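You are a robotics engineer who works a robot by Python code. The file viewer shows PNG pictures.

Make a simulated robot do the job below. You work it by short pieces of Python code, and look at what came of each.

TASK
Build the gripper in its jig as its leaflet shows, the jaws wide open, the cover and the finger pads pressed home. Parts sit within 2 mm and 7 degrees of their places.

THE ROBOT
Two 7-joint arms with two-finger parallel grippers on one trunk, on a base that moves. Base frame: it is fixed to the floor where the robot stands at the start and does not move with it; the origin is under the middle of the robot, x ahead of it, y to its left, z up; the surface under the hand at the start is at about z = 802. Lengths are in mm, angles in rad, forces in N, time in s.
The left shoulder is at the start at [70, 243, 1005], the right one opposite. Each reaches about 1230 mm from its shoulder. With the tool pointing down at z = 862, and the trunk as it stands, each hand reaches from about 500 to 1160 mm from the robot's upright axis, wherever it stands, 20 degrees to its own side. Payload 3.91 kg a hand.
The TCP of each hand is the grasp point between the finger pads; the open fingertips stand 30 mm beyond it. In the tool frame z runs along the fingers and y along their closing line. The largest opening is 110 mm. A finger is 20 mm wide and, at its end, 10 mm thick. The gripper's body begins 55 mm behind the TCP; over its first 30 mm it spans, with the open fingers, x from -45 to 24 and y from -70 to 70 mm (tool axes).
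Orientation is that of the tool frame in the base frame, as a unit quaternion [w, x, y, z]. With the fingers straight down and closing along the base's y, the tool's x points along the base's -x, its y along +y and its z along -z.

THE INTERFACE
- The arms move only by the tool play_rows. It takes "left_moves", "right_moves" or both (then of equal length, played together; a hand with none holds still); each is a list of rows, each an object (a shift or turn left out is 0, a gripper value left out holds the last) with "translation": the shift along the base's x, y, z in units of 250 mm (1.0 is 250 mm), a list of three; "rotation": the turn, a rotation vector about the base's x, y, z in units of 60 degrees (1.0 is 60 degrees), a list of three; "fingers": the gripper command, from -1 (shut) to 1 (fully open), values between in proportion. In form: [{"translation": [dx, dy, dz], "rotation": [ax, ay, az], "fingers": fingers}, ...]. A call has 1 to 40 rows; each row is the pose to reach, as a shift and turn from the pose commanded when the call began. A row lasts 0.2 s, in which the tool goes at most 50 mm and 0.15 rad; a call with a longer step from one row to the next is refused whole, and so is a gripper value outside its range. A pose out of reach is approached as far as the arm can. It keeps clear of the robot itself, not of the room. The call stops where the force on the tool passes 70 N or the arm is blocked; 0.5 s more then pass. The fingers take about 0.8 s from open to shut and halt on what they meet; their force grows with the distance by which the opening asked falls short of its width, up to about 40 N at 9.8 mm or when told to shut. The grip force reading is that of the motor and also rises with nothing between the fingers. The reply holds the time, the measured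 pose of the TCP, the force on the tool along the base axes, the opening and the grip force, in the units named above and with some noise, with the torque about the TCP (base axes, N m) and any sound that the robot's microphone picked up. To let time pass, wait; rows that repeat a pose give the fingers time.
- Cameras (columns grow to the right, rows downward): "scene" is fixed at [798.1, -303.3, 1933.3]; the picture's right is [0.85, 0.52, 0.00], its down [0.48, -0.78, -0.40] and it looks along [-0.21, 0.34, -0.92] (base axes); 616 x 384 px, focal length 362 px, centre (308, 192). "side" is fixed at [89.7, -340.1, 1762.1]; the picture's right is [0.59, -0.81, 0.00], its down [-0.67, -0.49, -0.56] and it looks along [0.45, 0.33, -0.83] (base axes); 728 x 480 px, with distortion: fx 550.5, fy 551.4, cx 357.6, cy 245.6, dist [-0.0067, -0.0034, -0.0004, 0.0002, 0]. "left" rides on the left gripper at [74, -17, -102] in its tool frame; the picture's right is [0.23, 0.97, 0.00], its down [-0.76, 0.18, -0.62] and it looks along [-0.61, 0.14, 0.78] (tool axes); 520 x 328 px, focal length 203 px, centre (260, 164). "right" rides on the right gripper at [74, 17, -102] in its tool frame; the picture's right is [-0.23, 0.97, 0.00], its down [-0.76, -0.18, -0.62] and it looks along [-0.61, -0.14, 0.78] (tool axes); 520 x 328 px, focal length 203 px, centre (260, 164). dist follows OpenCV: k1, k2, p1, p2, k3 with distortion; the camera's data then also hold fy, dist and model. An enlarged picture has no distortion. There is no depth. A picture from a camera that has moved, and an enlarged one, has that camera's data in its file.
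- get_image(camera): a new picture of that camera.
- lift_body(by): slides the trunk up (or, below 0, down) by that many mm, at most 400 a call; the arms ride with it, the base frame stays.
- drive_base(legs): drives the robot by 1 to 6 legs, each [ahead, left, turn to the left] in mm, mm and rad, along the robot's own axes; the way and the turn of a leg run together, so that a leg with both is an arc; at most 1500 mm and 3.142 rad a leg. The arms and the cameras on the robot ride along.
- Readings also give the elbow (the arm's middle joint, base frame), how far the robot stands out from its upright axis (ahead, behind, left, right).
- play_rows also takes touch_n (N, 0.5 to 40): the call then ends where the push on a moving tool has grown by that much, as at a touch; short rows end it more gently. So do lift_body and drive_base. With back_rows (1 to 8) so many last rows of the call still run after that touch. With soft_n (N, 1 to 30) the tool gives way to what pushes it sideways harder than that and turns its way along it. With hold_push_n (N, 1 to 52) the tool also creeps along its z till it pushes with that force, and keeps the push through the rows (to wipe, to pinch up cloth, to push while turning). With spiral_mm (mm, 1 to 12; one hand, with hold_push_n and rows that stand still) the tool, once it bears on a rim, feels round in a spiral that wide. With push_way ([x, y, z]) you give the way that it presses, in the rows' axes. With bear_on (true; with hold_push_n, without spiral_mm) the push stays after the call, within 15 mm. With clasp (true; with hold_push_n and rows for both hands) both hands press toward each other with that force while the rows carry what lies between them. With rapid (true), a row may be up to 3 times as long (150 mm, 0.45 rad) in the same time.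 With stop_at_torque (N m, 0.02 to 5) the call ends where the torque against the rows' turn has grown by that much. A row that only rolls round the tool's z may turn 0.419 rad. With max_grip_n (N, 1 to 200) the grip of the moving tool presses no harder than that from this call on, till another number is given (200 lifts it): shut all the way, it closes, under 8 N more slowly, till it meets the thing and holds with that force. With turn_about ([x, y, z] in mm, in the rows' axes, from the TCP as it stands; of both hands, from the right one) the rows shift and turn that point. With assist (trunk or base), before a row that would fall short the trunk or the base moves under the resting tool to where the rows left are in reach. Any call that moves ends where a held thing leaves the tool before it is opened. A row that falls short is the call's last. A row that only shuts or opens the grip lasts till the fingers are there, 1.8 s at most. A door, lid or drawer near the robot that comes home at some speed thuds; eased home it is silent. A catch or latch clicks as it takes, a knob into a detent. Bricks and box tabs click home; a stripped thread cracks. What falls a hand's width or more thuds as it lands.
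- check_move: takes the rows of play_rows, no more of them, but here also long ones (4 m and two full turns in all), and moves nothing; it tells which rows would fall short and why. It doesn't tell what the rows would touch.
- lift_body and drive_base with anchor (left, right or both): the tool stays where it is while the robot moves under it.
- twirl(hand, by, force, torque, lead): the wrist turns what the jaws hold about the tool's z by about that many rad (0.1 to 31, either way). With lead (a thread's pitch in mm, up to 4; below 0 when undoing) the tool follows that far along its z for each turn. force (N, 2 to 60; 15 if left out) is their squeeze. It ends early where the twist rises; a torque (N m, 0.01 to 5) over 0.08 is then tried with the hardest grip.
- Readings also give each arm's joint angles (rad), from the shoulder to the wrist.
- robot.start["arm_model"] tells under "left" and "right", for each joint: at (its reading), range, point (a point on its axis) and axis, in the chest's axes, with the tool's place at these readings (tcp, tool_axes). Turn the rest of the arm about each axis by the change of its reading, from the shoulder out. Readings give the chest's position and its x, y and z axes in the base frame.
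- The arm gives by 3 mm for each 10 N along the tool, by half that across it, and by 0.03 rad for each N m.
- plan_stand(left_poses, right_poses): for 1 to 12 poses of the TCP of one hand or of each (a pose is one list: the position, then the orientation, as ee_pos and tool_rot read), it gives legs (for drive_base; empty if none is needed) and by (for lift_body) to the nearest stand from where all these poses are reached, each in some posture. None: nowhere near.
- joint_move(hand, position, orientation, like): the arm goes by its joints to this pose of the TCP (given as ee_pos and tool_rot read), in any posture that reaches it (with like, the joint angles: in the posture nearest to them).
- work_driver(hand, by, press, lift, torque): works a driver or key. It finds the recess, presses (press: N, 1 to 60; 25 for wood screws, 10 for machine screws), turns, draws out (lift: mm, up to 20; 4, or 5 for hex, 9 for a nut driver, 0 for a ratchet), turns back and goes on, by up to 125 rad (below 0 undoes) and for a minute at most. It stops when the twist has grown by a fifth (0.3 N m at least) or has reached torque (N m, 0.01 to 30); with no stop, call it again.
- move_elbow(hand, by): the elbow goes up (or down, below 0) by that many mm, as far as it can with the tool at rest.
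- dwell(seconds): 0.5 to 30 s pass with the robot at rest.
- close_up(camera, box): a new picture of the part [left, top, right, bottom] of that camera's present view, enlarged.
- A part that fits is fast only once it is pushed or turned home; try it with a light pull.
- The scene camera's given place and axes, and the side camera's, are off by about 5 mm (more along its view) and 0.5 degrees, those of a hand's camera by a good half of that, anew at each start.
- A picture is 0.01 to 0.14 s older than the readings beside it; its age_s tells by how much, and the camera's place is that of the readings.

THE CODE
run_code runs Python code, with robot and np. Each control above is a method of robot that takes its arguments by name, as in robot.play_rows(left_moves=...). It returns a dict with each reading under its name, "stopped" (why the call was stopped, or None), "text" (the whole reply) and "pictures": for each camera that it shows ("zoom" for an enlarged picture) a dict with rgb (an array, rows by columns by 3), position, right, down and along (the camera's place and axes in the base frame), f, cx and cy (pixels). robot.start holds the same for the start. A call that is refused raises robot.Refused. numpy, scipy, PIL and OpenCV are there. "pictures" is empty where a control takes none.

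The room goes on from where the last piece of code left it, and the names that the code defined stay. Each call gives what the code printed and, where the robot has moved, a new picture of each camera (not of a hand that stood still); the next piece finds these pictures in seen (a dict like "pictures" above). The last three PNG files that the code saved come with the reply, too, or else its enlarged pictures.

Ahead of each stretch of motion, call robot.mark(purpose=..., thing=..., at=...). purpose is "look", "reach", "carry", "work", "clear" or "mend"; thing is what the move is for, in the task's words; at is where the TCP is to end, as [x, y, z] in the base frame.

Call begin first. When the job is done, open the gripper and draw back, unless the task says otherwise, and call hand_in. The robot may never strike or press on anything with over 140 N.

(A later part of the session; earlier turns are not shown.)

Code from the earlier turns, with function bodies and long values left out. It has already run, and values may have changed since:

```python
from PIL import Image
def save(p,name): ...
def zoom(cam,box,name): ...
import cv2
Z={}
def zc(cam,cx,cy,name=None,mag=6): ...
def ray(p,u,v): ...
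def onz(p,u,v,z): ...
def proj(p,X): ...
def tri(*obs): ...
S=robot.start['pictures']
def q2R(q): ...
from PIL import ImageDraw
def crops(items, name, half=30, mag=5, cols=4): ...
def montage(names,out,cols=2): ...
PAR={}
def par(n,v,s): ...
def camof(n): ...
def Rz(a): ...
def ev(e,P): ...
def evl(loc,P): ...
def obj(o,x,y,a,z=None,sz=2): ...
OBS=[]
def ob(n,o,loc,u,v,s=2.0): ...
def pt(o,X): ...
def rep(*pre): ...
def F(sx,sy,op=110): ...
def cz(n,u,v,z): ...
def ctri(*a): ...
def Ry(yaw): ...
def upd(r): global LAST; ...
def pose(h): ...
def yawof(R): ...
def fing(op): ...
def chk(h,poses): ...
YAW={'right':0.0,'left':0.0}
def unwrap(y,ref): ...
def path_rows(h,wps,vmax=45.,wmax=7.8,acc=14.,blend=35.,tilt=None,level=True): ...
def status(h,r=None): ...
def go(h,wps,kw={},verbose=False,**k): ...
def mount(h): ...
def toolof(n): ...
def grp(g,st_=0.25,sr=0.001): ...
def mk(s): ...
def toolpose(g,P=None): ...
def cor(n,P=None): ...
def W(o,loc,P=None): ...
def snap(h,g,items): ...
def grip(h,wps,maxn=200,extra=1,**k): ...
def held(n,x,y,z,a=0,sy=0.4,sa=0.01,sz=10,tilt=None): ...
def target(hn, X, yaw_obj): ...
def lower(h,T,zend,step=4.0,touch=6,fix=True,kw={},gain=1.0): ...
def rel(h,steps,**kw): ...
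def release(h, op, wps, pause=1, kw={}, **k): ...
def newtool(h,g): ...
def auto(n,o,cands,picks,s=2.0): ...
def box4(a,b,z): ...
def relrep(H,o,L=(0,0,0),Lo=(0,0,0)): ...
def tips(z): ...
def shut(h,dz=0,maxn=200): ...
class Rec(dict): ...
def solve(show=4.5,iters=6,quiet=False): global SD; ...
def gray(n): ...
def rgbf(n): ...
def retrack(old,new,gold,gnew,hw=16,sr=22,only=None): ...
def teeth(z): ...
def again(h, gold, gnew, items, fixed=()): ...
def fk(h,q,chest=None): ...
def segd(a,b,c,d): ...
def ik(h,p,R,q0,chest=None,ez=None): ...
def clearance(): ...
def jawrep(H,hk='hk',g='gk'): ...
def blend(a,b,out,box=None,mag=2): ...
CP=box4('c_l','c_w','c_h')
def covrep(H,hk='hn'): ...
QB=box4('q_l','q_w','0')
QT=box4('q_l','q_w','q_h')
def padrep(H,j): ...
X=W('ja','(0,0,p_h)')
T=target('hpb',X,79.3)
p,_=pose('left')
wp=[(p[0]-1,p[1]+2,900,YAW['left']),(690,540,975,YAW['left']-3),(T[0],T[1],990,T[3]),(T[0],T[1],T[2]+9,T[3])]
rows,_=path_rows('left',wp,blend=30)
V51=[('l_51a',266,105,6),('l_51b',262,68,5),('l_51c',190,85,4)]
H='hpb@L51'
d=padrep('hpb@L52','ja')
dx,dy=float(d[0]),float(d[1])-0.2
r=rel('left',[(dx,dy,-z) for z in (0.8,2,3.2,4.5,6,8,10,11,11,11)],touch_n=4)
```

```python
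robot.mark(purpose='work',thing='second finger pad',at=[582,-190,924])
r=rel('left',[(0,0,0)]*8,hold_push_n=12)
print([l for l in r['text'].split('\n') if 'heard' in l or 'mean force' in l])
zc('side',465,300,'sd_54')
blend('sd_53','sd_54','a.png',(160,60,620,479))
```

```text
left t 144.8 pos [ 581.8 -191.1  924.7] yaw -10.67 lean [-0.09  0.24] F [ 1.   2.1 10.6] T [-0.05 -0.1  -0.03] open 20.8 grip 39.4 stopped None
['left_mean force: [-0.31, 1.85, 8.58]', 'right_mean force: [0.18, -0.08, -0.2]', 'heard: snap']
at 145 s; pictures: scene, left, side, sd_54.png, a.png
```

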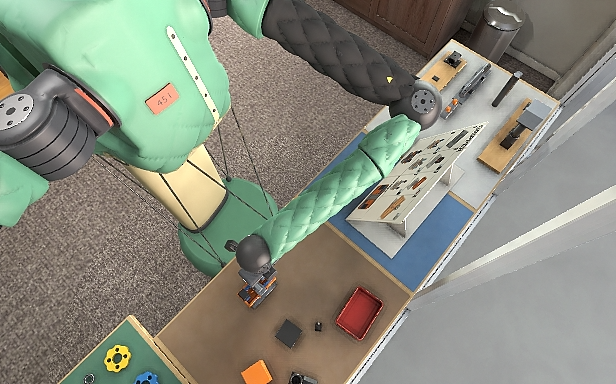

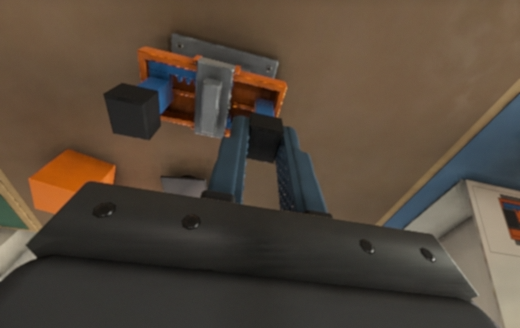

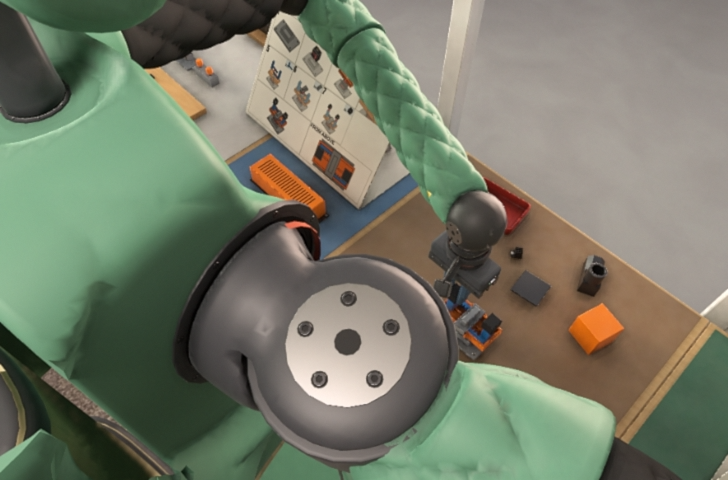

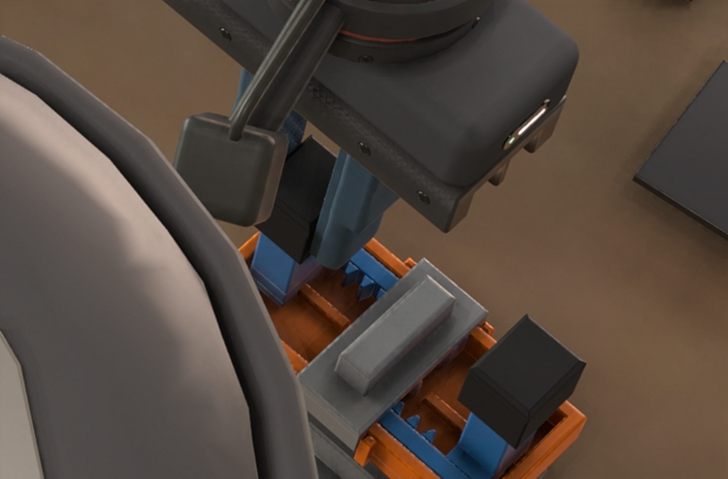

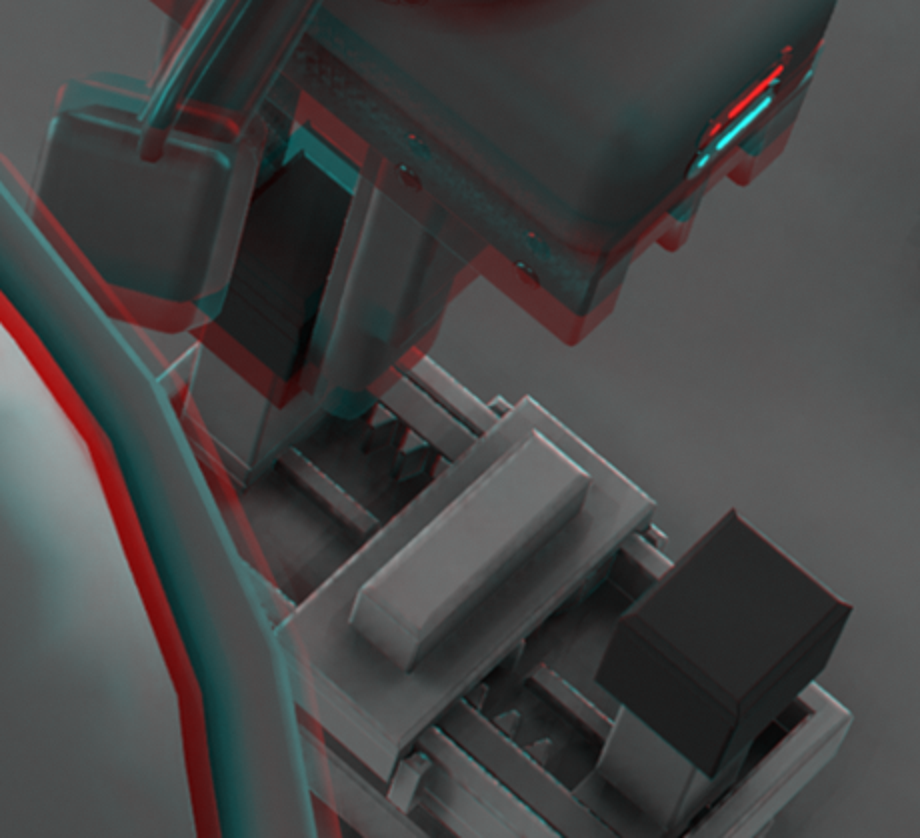

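```python
robot.mark(purpose='clear',thing='second finger pad',at=[600,120,1080])
rows=[(0,0,2.3,0,0),(0,0,3.2,0,36),(0,0,4,0,36),(0,0,12,0,38),(0,0,32,0,40),(1,4,60,0,46),(3,22,88,1,58),(6,55,110,2,72),(9,98,126,4,86),(12,143,138,6,98),(14,188,147,7,110),(16,232,153,8,110),(17,270,157,9,110),(18,297,159,10,110),(18,311,160,10,110)]
r=rel('left',rows)
zc('side',468,315,'sd_55');zc('scene',258,288,'sc_55')
```

```text
left t 148.3 pos [ 598.8  120.2 1079.6] yaw -0.92 lean [ 0.11 -0.12] F [ 0.2 -0.2  1.1] T [-0.02 -0.02  0.01] open 110.2 grip 0.0 stopped None
at 148 s; pictures: scene, left, side, sd_55.png, sc_55.png
```

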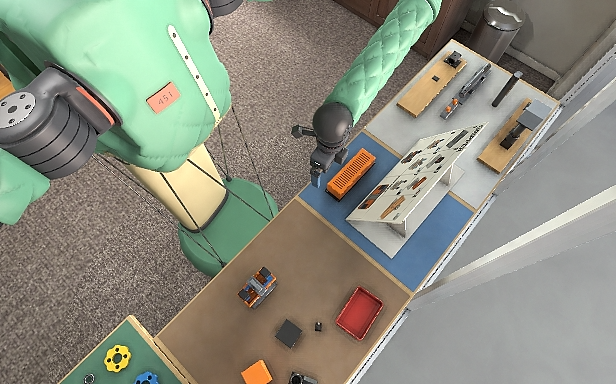

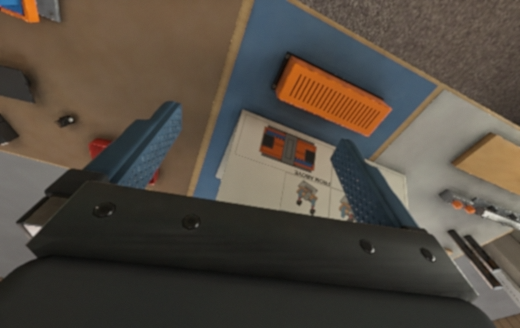

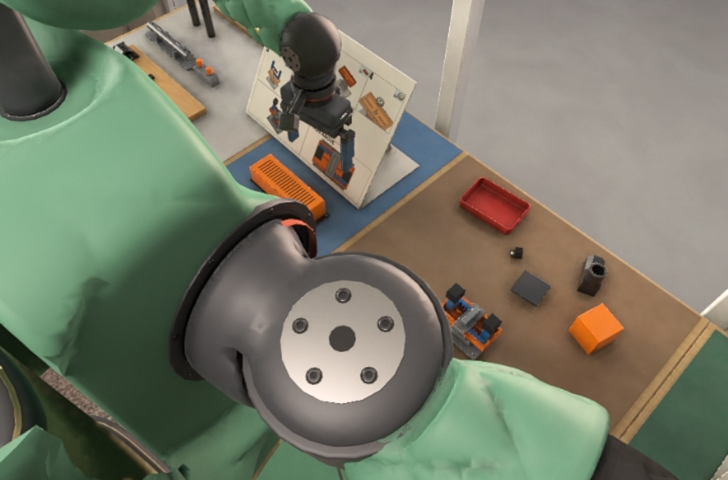

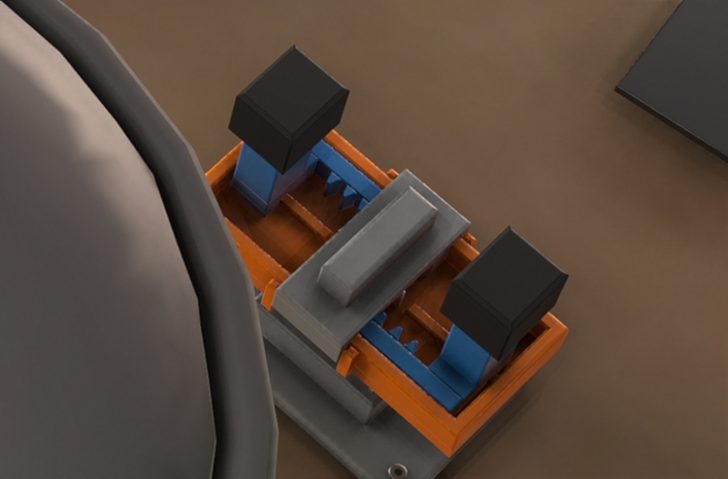

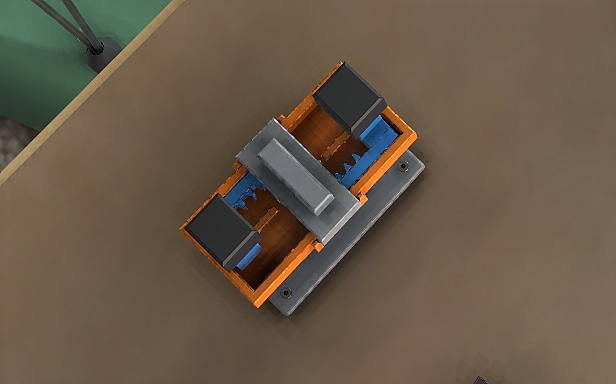

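```python
obj('fa',582.4,-188.8,79.3,889,5);obj('fb',566.2,-271.8,79.3,889,5);obj('fc',574.6,-231,-10.7,852,5);obj('fh',574.5,-231,79.3,837.3,3)
auto('sd_55','fa',QT,[(294,45),(350,90),(293,142),(236,96)]);auto('sd_55','fa',QB,[(228,127),(282,173)])
auto('sd_55','fb',QT,[(509,226),(569,275),(512,330),(452,281)]);auto('sd_55','fb',QB,[(440,312),(499,361)])
auto('sc_55','fa',QT,[(344,62),(385,98),(352,131),(312,95)]);auto('sc_55','fb',QT,[(218,192),(257,230),(223,265),(183,227)])
auto('sd_55','fc',CP,[(407,169),(470,223),(339,345),(276,291)]);auto('sc_55','fc',CP,[(274,117),(362,203),(324,241),(235,156)])
auto('sc_55','fh',box4('h_l','h_w','h_h'),[(417,134),(255,307),(179,229)],1.5);auto('sd_55','fh',box4('h_l','h_w','h_h'),[(568,329),(457,434)]);auto('sd_55','fh',box4('h_l','h_w','h_b'),[(450,457)])
solve(show=7)
JC=W('jig',(0,0,0));M=Rz(PAR['jig_a']).T
for o,nom in (('fa',43),('fb',-43),('fc',0),('fh',0)):
    X=W(o,(0,0,0));print(o,'along, across',(M@(X-JC))[:2],'nominal',nom,'z %.1f'%X[2],'yaw to jig %.1f'%((np.degrees(PAR[o+'_a']-PAR['jig_a'])+45)%90-45))
now=robot.get_image(camera='scene')['pictures']['scene']['rgb']
A=cv2.cvtColor(np.asarray(S['scene']['rgb']).astype(np.uint8),cv2.COLOR_RGB2GRAY);B=cv2.cvtColor(np.asarray(now).astype(np.uint8),cv2.COLOR_RGB2GRAY)
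Image.fromarray(np.dstack([A,B,B])).crop((150,20,600,384)).resize((1125,910),Image.BICUBIC).save('a.png')
```

```text
rms 1.11
fa along, across [41.26 -0.35] nominal 43 z 889.3 yaw to jig 0.1
fb along, across [-41.61   0.58] nominal -43 z 889.6 yaw to jig 0.4
fc along, across [-0.15 -0.07] nominal 0 z 851.3 yaw to jig -0.4
fh along, across [-0.37 -0.67] nominal 0 z 837.7 yaw to jig -0.6
at 148 s; pictures: a.png
```

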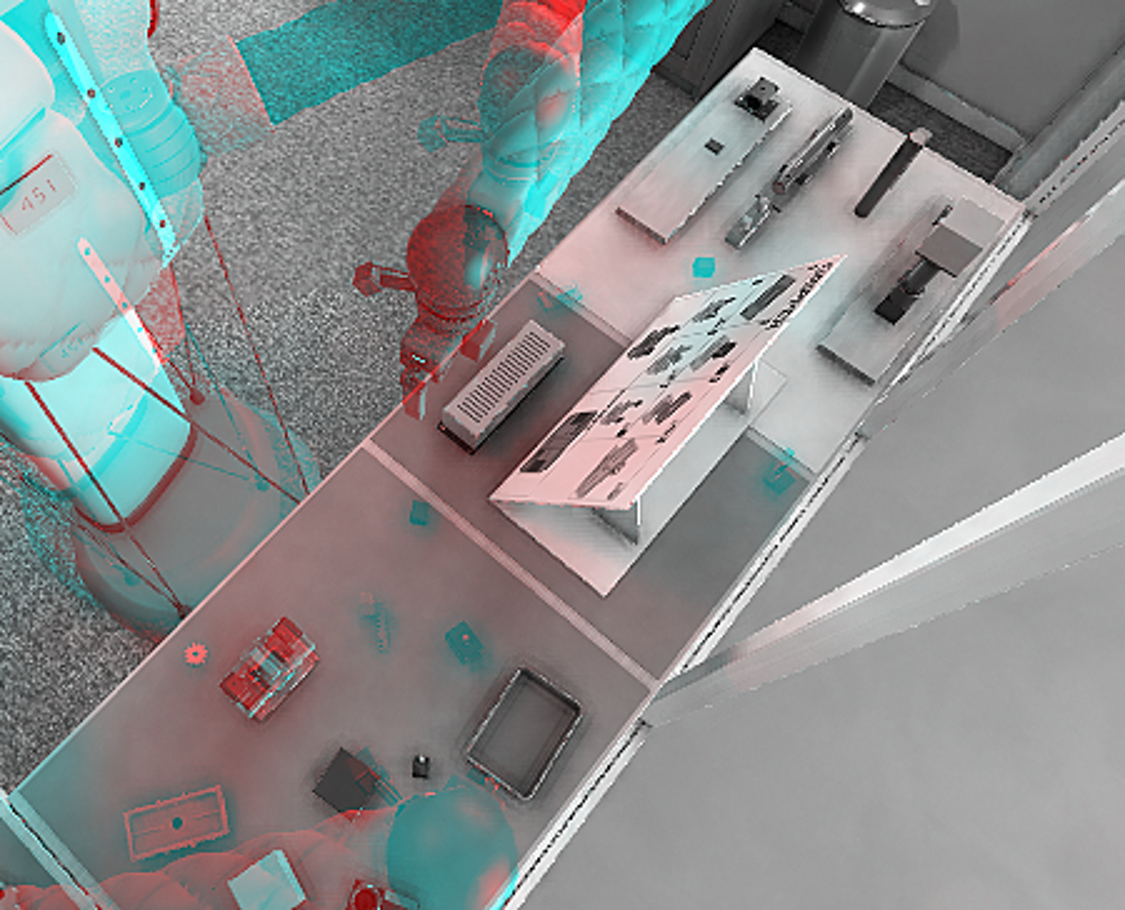

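```python
def overlay(n,box,mag,pts,out):
    im=Image.fromarray(np.asarray(Z[n]['rgb']).astype(np.uint8)).crop(box);im=im.resize((im.width*mag,im.height*mag),Image.BICUBIC);d=ImageDraw.Draw(im)
    for X,col in pts:
        u,v=proj(cor(n),X)[0];x=(u-box[0])*mag;y=(v-box[1])*mag;d.ellipse([x-2,y-2,x+2,y+2],fill=col)
    im.save(out)
C=W('fh',(0,0,0));Mh=Rz(PAR['fh_a']);pts=[]
for s in (1,-1):
    Mj=Mh@Rz(np.pi if s>0 else 0);O=C+Mh@[s*43,0,0];O[2]=850.8
    for L in teeth('k_h')[3:]+['(-p_l,k_o,k_h)','(-p_l,k_i,k_h)','(p_l,k_i,k_h)','(p_l,-p_w,0)']: pts.append((O+Mj@evl(L,PAR),(0,255,0)))
    O[2]=889.3
    for L in QT: pts.append((O+Mj@evl(L,PAR),(255,255,0)))
overlay('sc_55',(170,50,430,320),4,pts,'a.png');overlay('sd_55',(200,30,590,470),3,pts,'b.png')
```

```text
at 148 s; pictures: a.png, b.png
```

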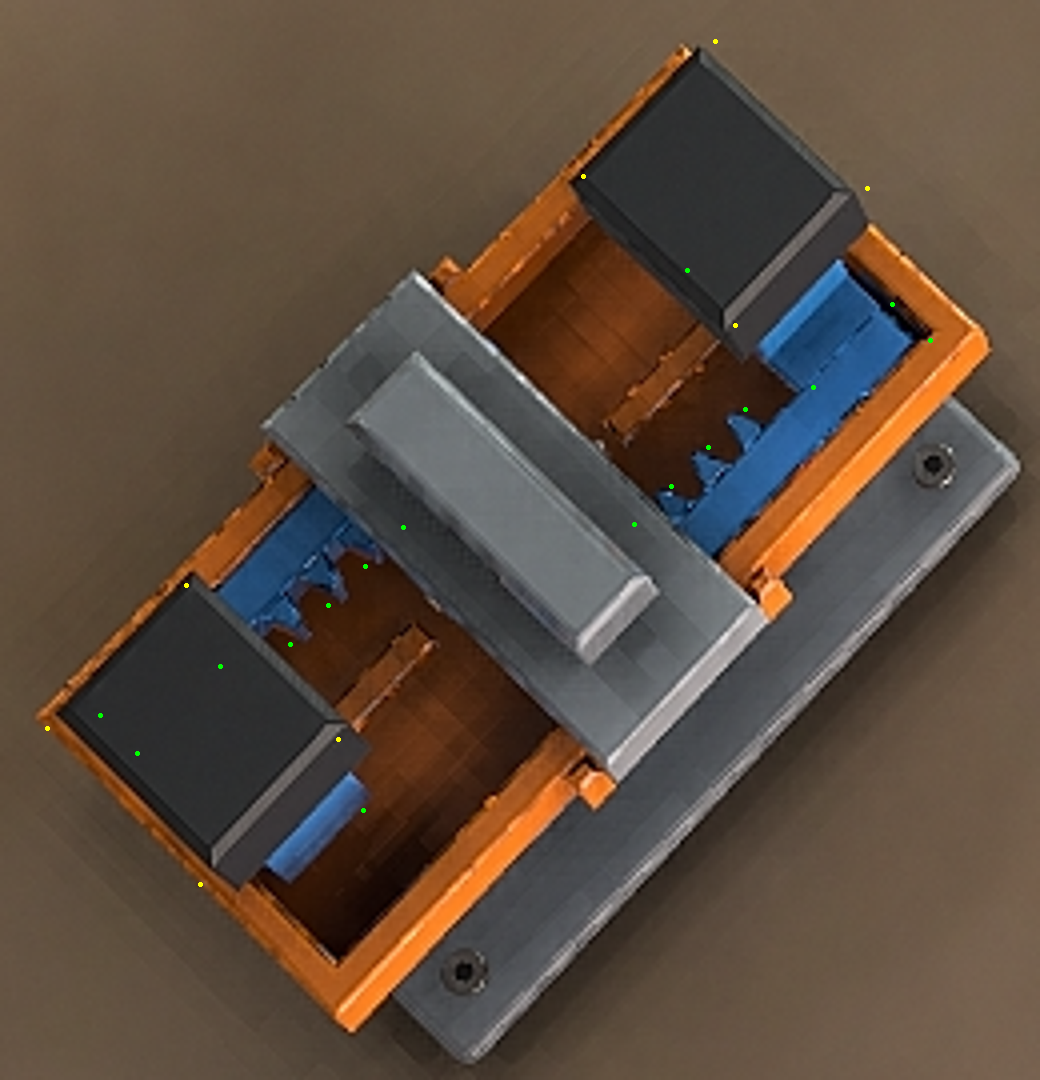

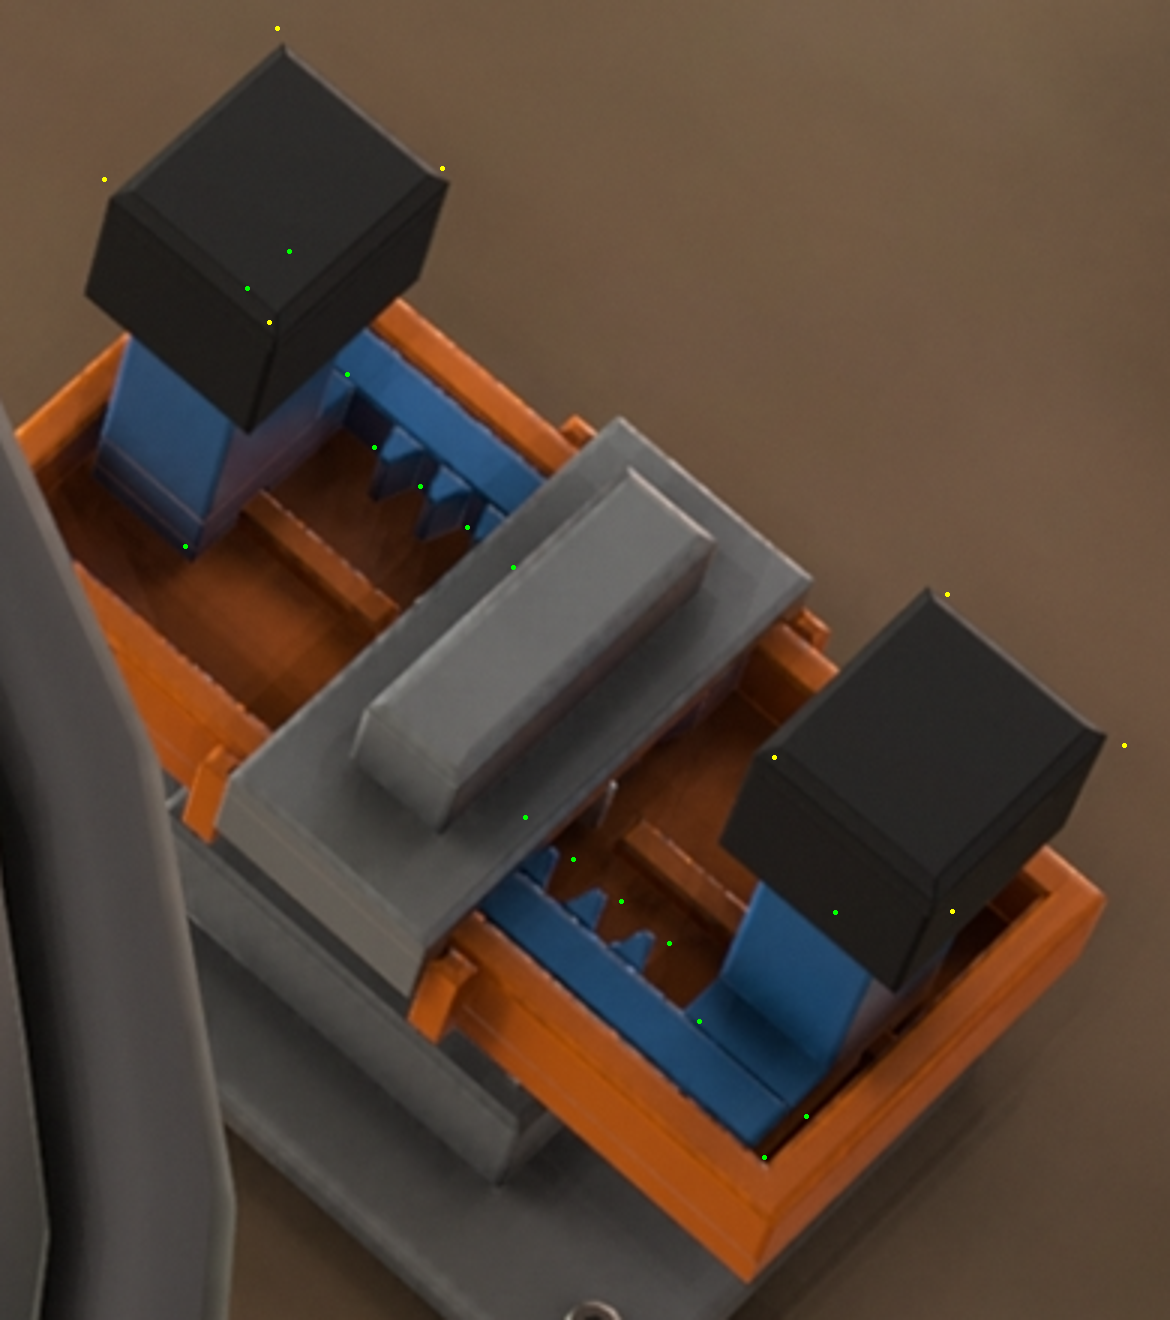

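```python
C=(W('fh',(0,0,0))+W('fc',(0,0,0)))/2;print(C)
robot.mark(purpose='mend',thing='jaws',at=[float(C[0]),float(C[1]),917])
wp=[(C[0],C[1],1000,-10.9,30),(C[0],C[1],917,-10.9,30)]
rows,_=path_rows('left',wp,blend=35,acc=11);print(len(rows),robot.check_move(left_moves=rows)['text'])
r=go('left',wp,blend=35,acc=11)
V56=[('l_56a',205,118,4),('l_56b',325,135,4),('l_56c',268,75,3.2)]
snap('left','L56',V56)
```

```text
[ 574.9  -231.13  844.5 ]
13 every row is in reach
left t 151.4 pos [ 575.5 -227.7  917.3] yaw -10.55 lean [-0.11  0.01] F [ 0.2 -0.7 -0.7] T [0.01 0.01 0.02] open 30.0 grip 0.0 stopped None
at 151 s; pictures: scene, left, side, l_56a.png, l_56b.png, l_56c.png
```

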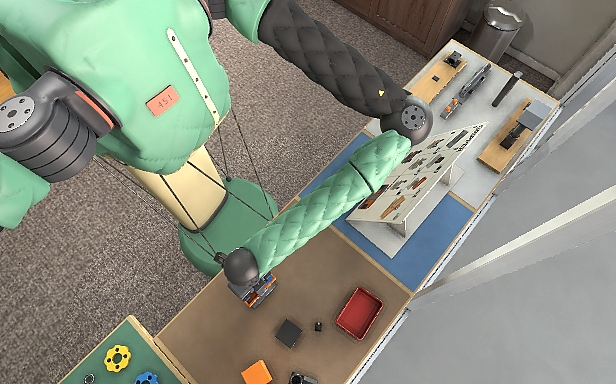

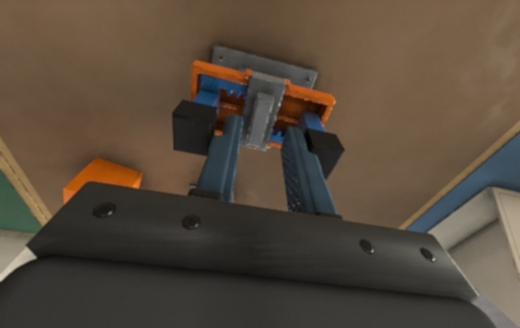

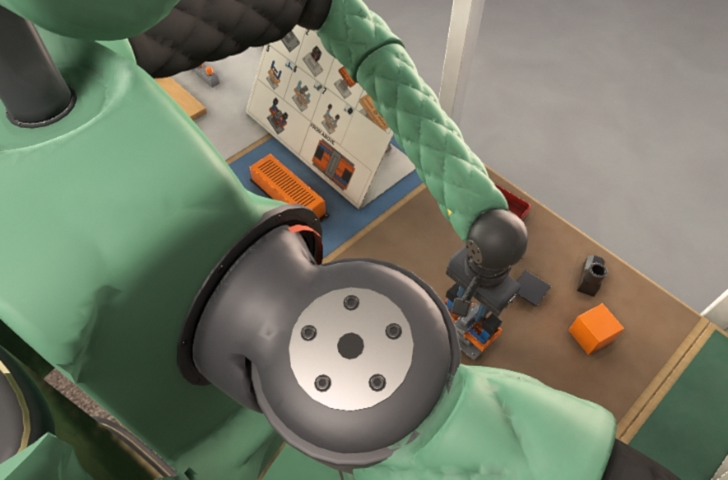

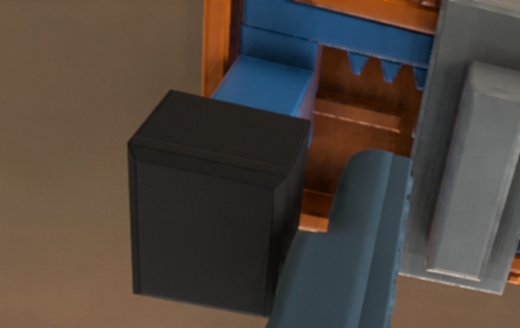

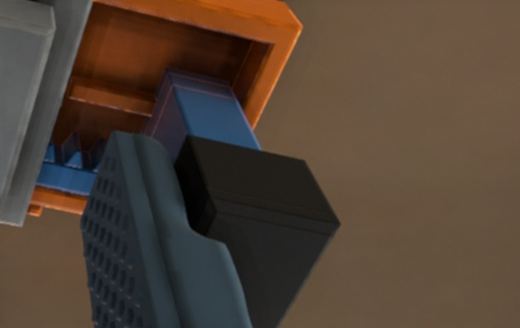

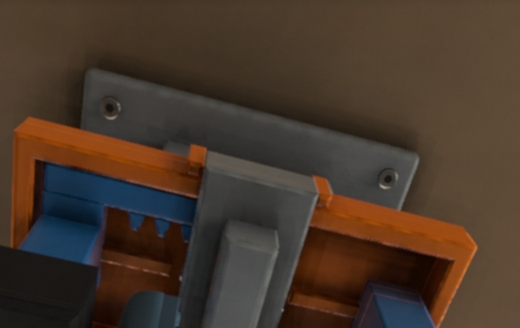

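```python
auto('l_56a','fb',QB,[(170,90),(311,121)]);auto('l_56a','fb',QT,[(128,143),(133,293)],2.5)
auto('l_56b','fa',QB,[(188,135),(304,161)]);auto('l_56b','fa',QT,[(340,225)],2.5)
ob('l_56c','jig','(-j_sx,j_sy,j_sh)',109,108);ob('l_56c','jig','(j_sx,j_sy,j_sh)',387,179)
auto('l_56c','fh',box4('h_l','h_w','h_b'),[(29,116),(467,229)],2.5);auto('l_56c','fh',box4('h_l','h_w','h_h'),[(14,131),(477,250)],2.5)
ob('l_56a','L56',F(1,-1,30),412,157);ob('l_56b','L56',F(1,1,30),113,131)
solve(show=7);rep('L56')
def inhand(g,X):
    t,R=toolpose(g);return R.T@(X-t)
def ontool(n,g,u,v,x):
    o,d=ray(cor(n),u,v);t,R=toolpose(g);o=R.T@(o-t);d=R.T@d;return o+d*(x-o[0])/d[0]
for x in (9.7,7):
    print('finger side, plane x=',x,[ontool('l_56a','L56',*uv,x) for uv in ((328,232),(299,230),(336,185))],[ontool('l_56b','L56',*uv,x) for uv in ((190,228),(222,243),(178,180))])
for o in ('fa','fb','fh','fc'): print(o,inhand('L56',W(o,(0,0,0))),(Rz(PAR['fh_a']).T@(W(o,(0,0,0))-W('fh',(0,0,0))))[:2])
```

```text
rms 1.12
L56_t0=-0.29±0.26  L56_r0=-0.00±0.10  L56_t1=-0.76±0.24  L56_r1=0.01±0.11  L56_t2=0.33±0.42  L56_r2=-0.00±0.10
finger side, plane x= 9.7 [array([  9.7 , -25.69,   2.51]), array([  9.7 , -29.52,   1.54]), array([  9.7 , -26.54,  16.14])] [array([ 9.7 , 24.99,  3.92]), array([ 9.7 , 29.56,  1.58]), array([ 9.7 , 25.53, 17.69])]
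finger side, plane x= 7 [array([  7.  , -26.04,   6.86]), array([  7.  , -30.04,   5.84]), array([  7.  , -26.92,  21.09])] [array([ 7.  , 26.89,  8.33]), array([ 7.  , 31.66,  5.89]), array([ 7.  , 27.46, 22.71])]
fa [-0.25 38.92 28.71] [41.64  0.36]
fb [  0.53 -43.8   28.64] [-41.08   0.28]
fh [-0.09 -2.73 79.81] [0. 0.]
fc [ 0.22 -2.54 66.35] [0.18 0.34]
at 151 s; pictures: none, as the robot has not moved
```

```python
r=rel('left',[(-0.5,-2.5,0),(-0.5,-2.5,0)])
snap('left','L57',[(n.replace('56','57'),a,b,c) for n,a,b,c in V56])
print([retrack(n,n.replace('56','57'),'L56','L57') for n,_,_,_ in V56])
solve(show=7);rep('L57')
for o in ('fa','fb','fh','fc'): print(o,inhand('L57',W(o,(0,0,0))))
```

```text
left t 152.2 pos [ 575.5 -231.3  918.5] yaw -10.55 lean [-0.1   0.12] F [-0.1 -0.7  0.7] T [ 0.   -0.02  0.  ] open 30.0 grip 0.0 stopped None
[4, 3, 5]
rms 1.12
L57_t0=-0.39±0.25  L57_r0=0.01±0.10  L57_t1=-0.17±0.22  L57_r1=0.01±0.11  L57_t2=-0.29±0.38  L57_r2=-0.01±0.10
fa [ 0.22 42.   29.1 ]
fb [  0.9  -40.75  29.34]
fh [ 0.45  0.46 80.19]
fc [ 0.67  0.57 66.92]
at 152 s; pictures: scene, left, side, l_57a.png, l_57b.png, l_57c.png
```

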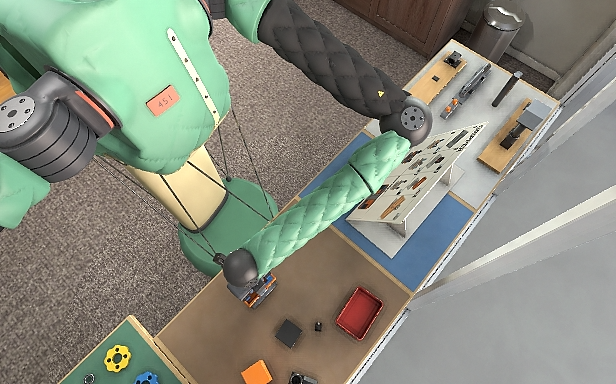

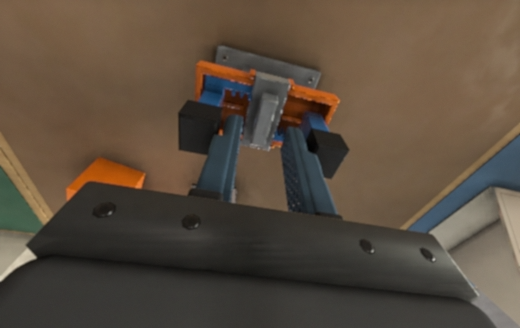

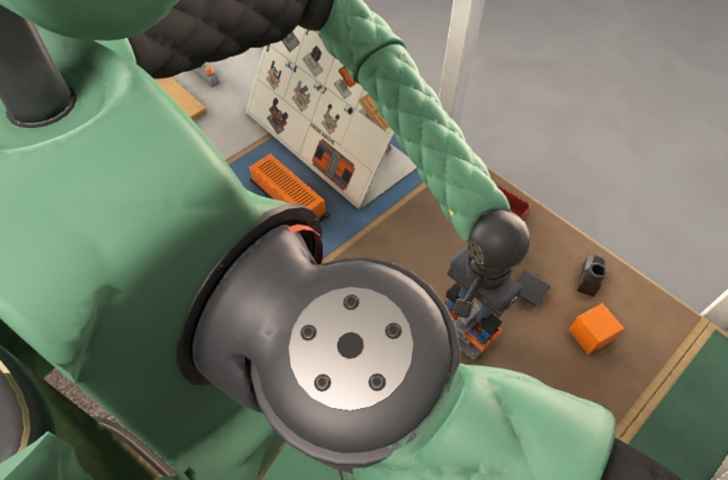

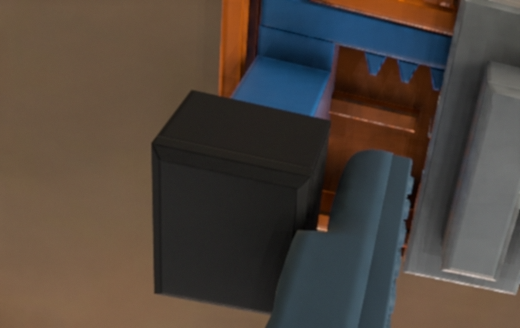

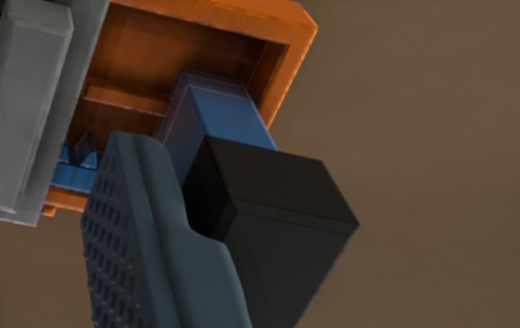

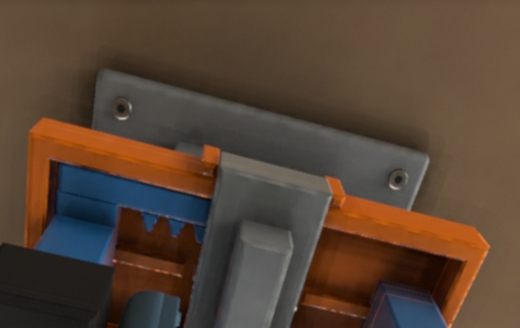

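```python
r=rel('left',[(0,0,0,0,36.4),(0,0,0,0,39.7),(0,0,0,0,43)])
print([l for l in r['text'].split('\n') if 'heard' in l or 'mean force' in l])
snap('left','L58',[(n.replace('56','58'),a,b,c) for n,a,b,c in V56]+[('l_58d',215,85,6),('l_58e',318,105,6)])
def measure(old,new,tag):
    print([retrack(n.replace('56',old),n.replace('56',new),'L'+old,'L'+new) for n,_,_,_ in V56])
    for o in ('fa','fb','fh'):
        obj(o+tag,PAR[o+'_x'],PAR[o+'_y'],np.degrees(PAR[o+'_a']),PAR[o+'_z'],0.3)
    OBS[:]=[((o[0],o[1][:2]+tag if o[1][:2] in('fa','fb','fh') else o[1])+o[2:] if '_'+new in o[0] else o) for o in OBS]
    solve(show=7);M=Rz(PAR['jig_a']).T
    for o in ('fa','fb','fh'): print(o,'to jig',(M@(W(o+tag,(0,0,0))-W('jig',(0,0,0))))[:2],'to housing',(M@(W(o+tag,(0,0,0))-W('fh'+tag,(0,0,0))))[:2])
measure('57','58','2')
blend('l_57c','l_58c','a.png')
```

```text
left t 153.2 pos [ 575.6 -231.2  918.5] yaw -10.55 lean [ 0.1  -0.12] F [ 0.5 -0.4  0.8] T [-0.02 -0.03 -0.03] open 43.2 grip 0.1 stopped None
['left_mean force: [-0.15, 0.02, -0.17]', 'right_mean force: [-0.02, 0.05, 0.17]']
[4, 3, 5]
rms 1.12
fa to jig [43.14 -0.59] to housing [42.97 -0.43]
fb to jig [-43.49   0.15] to housing [-43.67   0.31]
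fh to jig [ 0.17 -0.16] to housing [0. 0.]
at 153 s; pictures: scene, left, side, l_58d.png, l_58e.png, a.png
```

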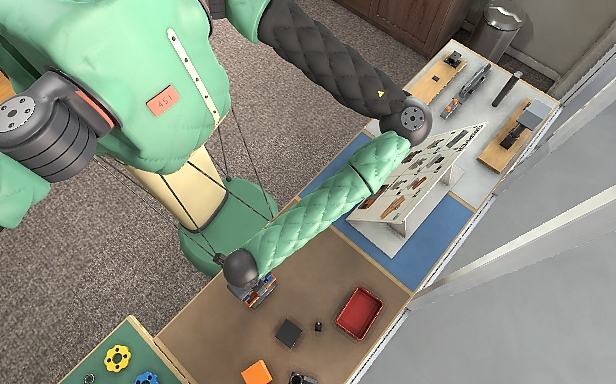

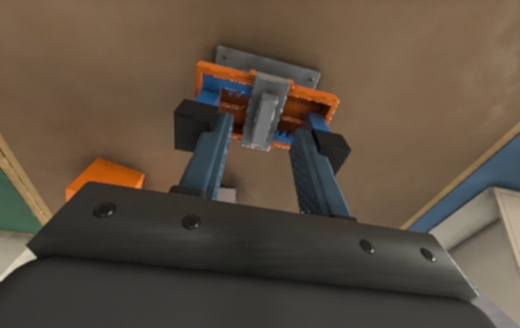

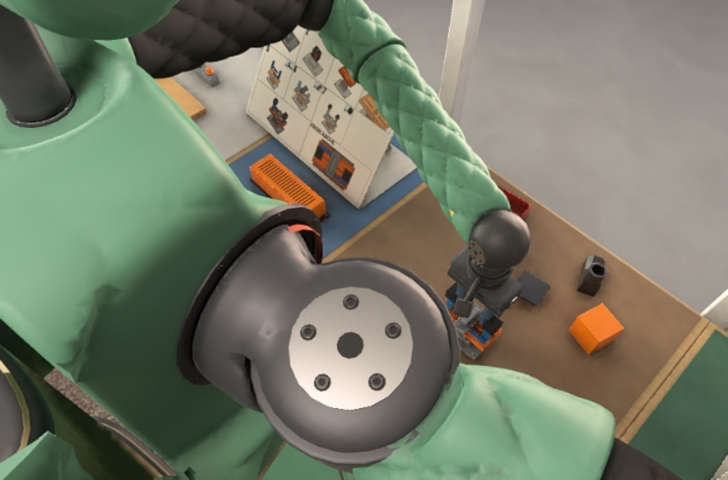

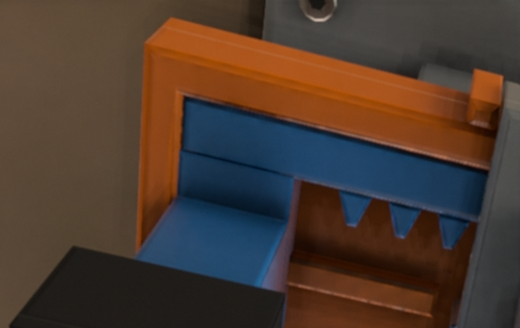

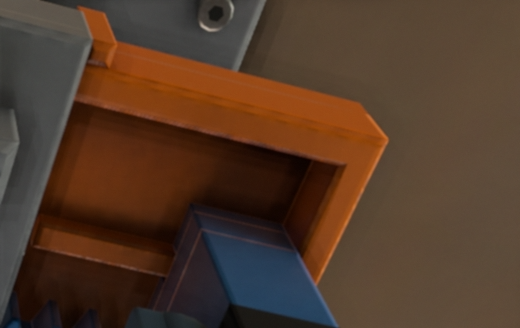

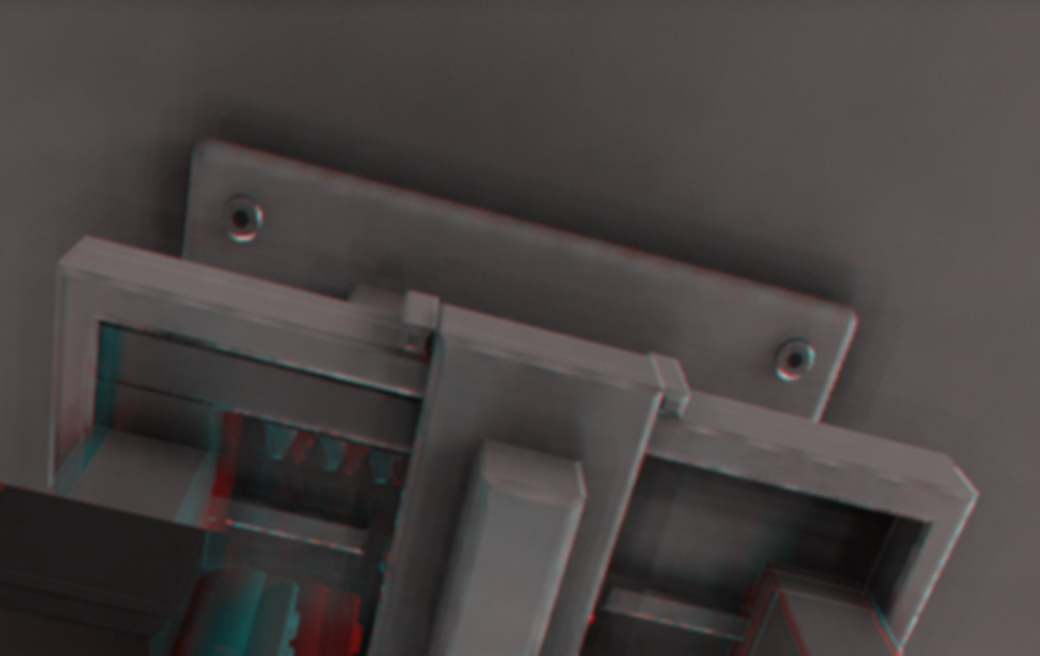

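```python
robot.mark(purpose='clear',thing='gripper',at=[595,80,1080])
L=[(0,0,0,0,28),(0,0,4,0,28),(0,0,16,0,28),(0,0,38,0,28),(1,4,66,0,28),(3,22,94,1,44),(6,55,116,2,62),(9,98,132,4,80),(12,143,144,6,96),(14,188,153,7,110),(16,232,158,8,110),(17,270,161,9,110),(18,297,162,10,110),(18,311,162,10,110)]
lm=[dict(translation=[x/250 for x in s[:3]],rotation=[0,0,s[3]/60],fingers=fing(s[4])) for s in L]
rm=[dict(translation=[0,0,0],rotation=[0,0,0],fingers=fing(max(36,s[4]))) for s in L]
r=upd(robot.play_rows(left_moves=lm,right_moves=rm));status('left');status('right');print([l for l in r['text'].split('\n') if 'heard' in l])
zc('side',468,315,'sd_59');zc('scene',258,288,'sc_59')
print(retrack('sd_55','sd_59','x','x'),retrack('sc_55','sc_59','x','x'))
for o in ('fa','fb','fh','fc'): obj(o+'3',PAR[o+'_x'],PAR[o+'_y'],np.degrees(PAR[o+'_a']),PAR[o+'_z'],3)
OBS[:]=[((o[0],o[1]+'3')+o[2:] if '_59' in o[0] else o) for o in OBS]
solve(show=7);M=Rz(PAR['jig_a']).T
for o in ('fa','fb','fh','fc'):
    X=W(o+'3',(0,0,0));print(o,(M@(X-W('jig',(0,0,0))))[:2],'z %.1f'%X[2],'yaw to jig %.1f'%((np.degrees(PAR[o+'3_a']-PAR['jig_a'])+45)%90-45))
```

```text
left t 157.6 pos [ 592.4   79.6 1081.5] yaw -0.80 lean [-0.35 -0.23] F [-0.1  0.7  0.3] T [0.02 0.01 0.05] open 109.9 grip 0.1 stopped None
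right t 157.6 pos [ 649.8 -599.9 1432.3] yaw -40.13 lean [ 0.18 -0.19] F [-0.6 -0.6  0.2] T [ 0.03  0.04 -0.01] open 109.4 grip 0.0 stopped None
[]
18 14
rms 1.12
fa [42.67 -0.29] z 889.4 yaw to jig -0.1
fb [-43.87   0.62] z 889.6 yaw to jig -0.2
fh [-0.63 -0.64] z 837.6 yaw to jig -0.5
fc [-0.15 -0.12] z 851.4 yaw to jig -0.4
at 158 s; pictures: scene, right, left, side, sd_59.png, sc_59.png
```

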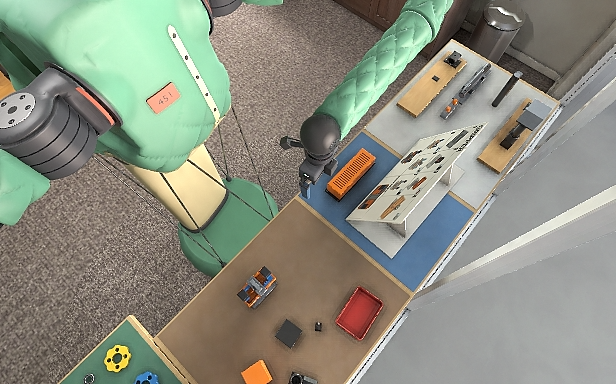

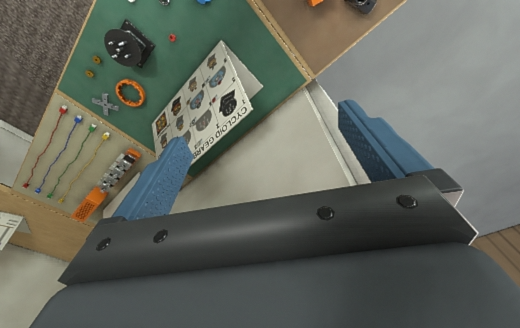

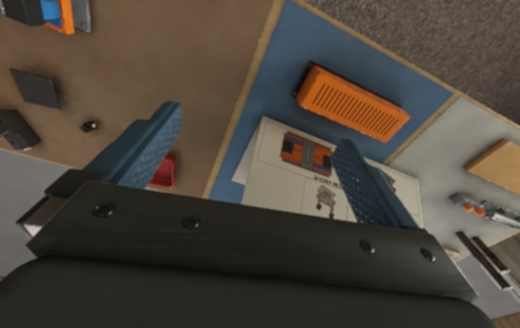

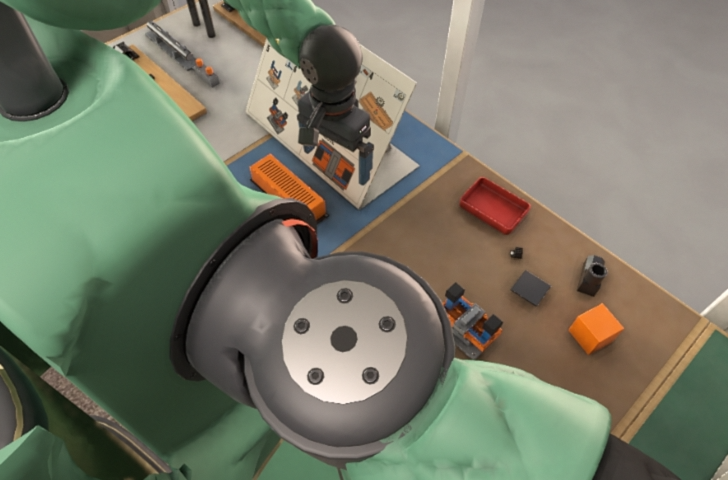

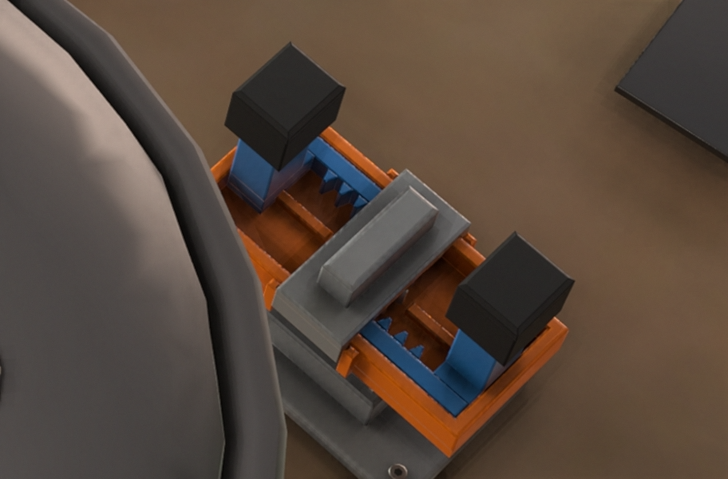

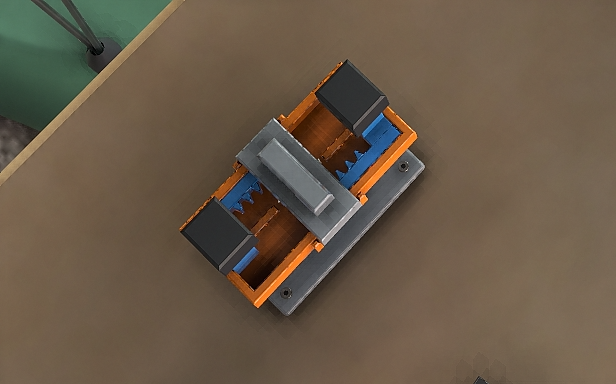

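Request:
hand_in()

```text
Handed in.
```

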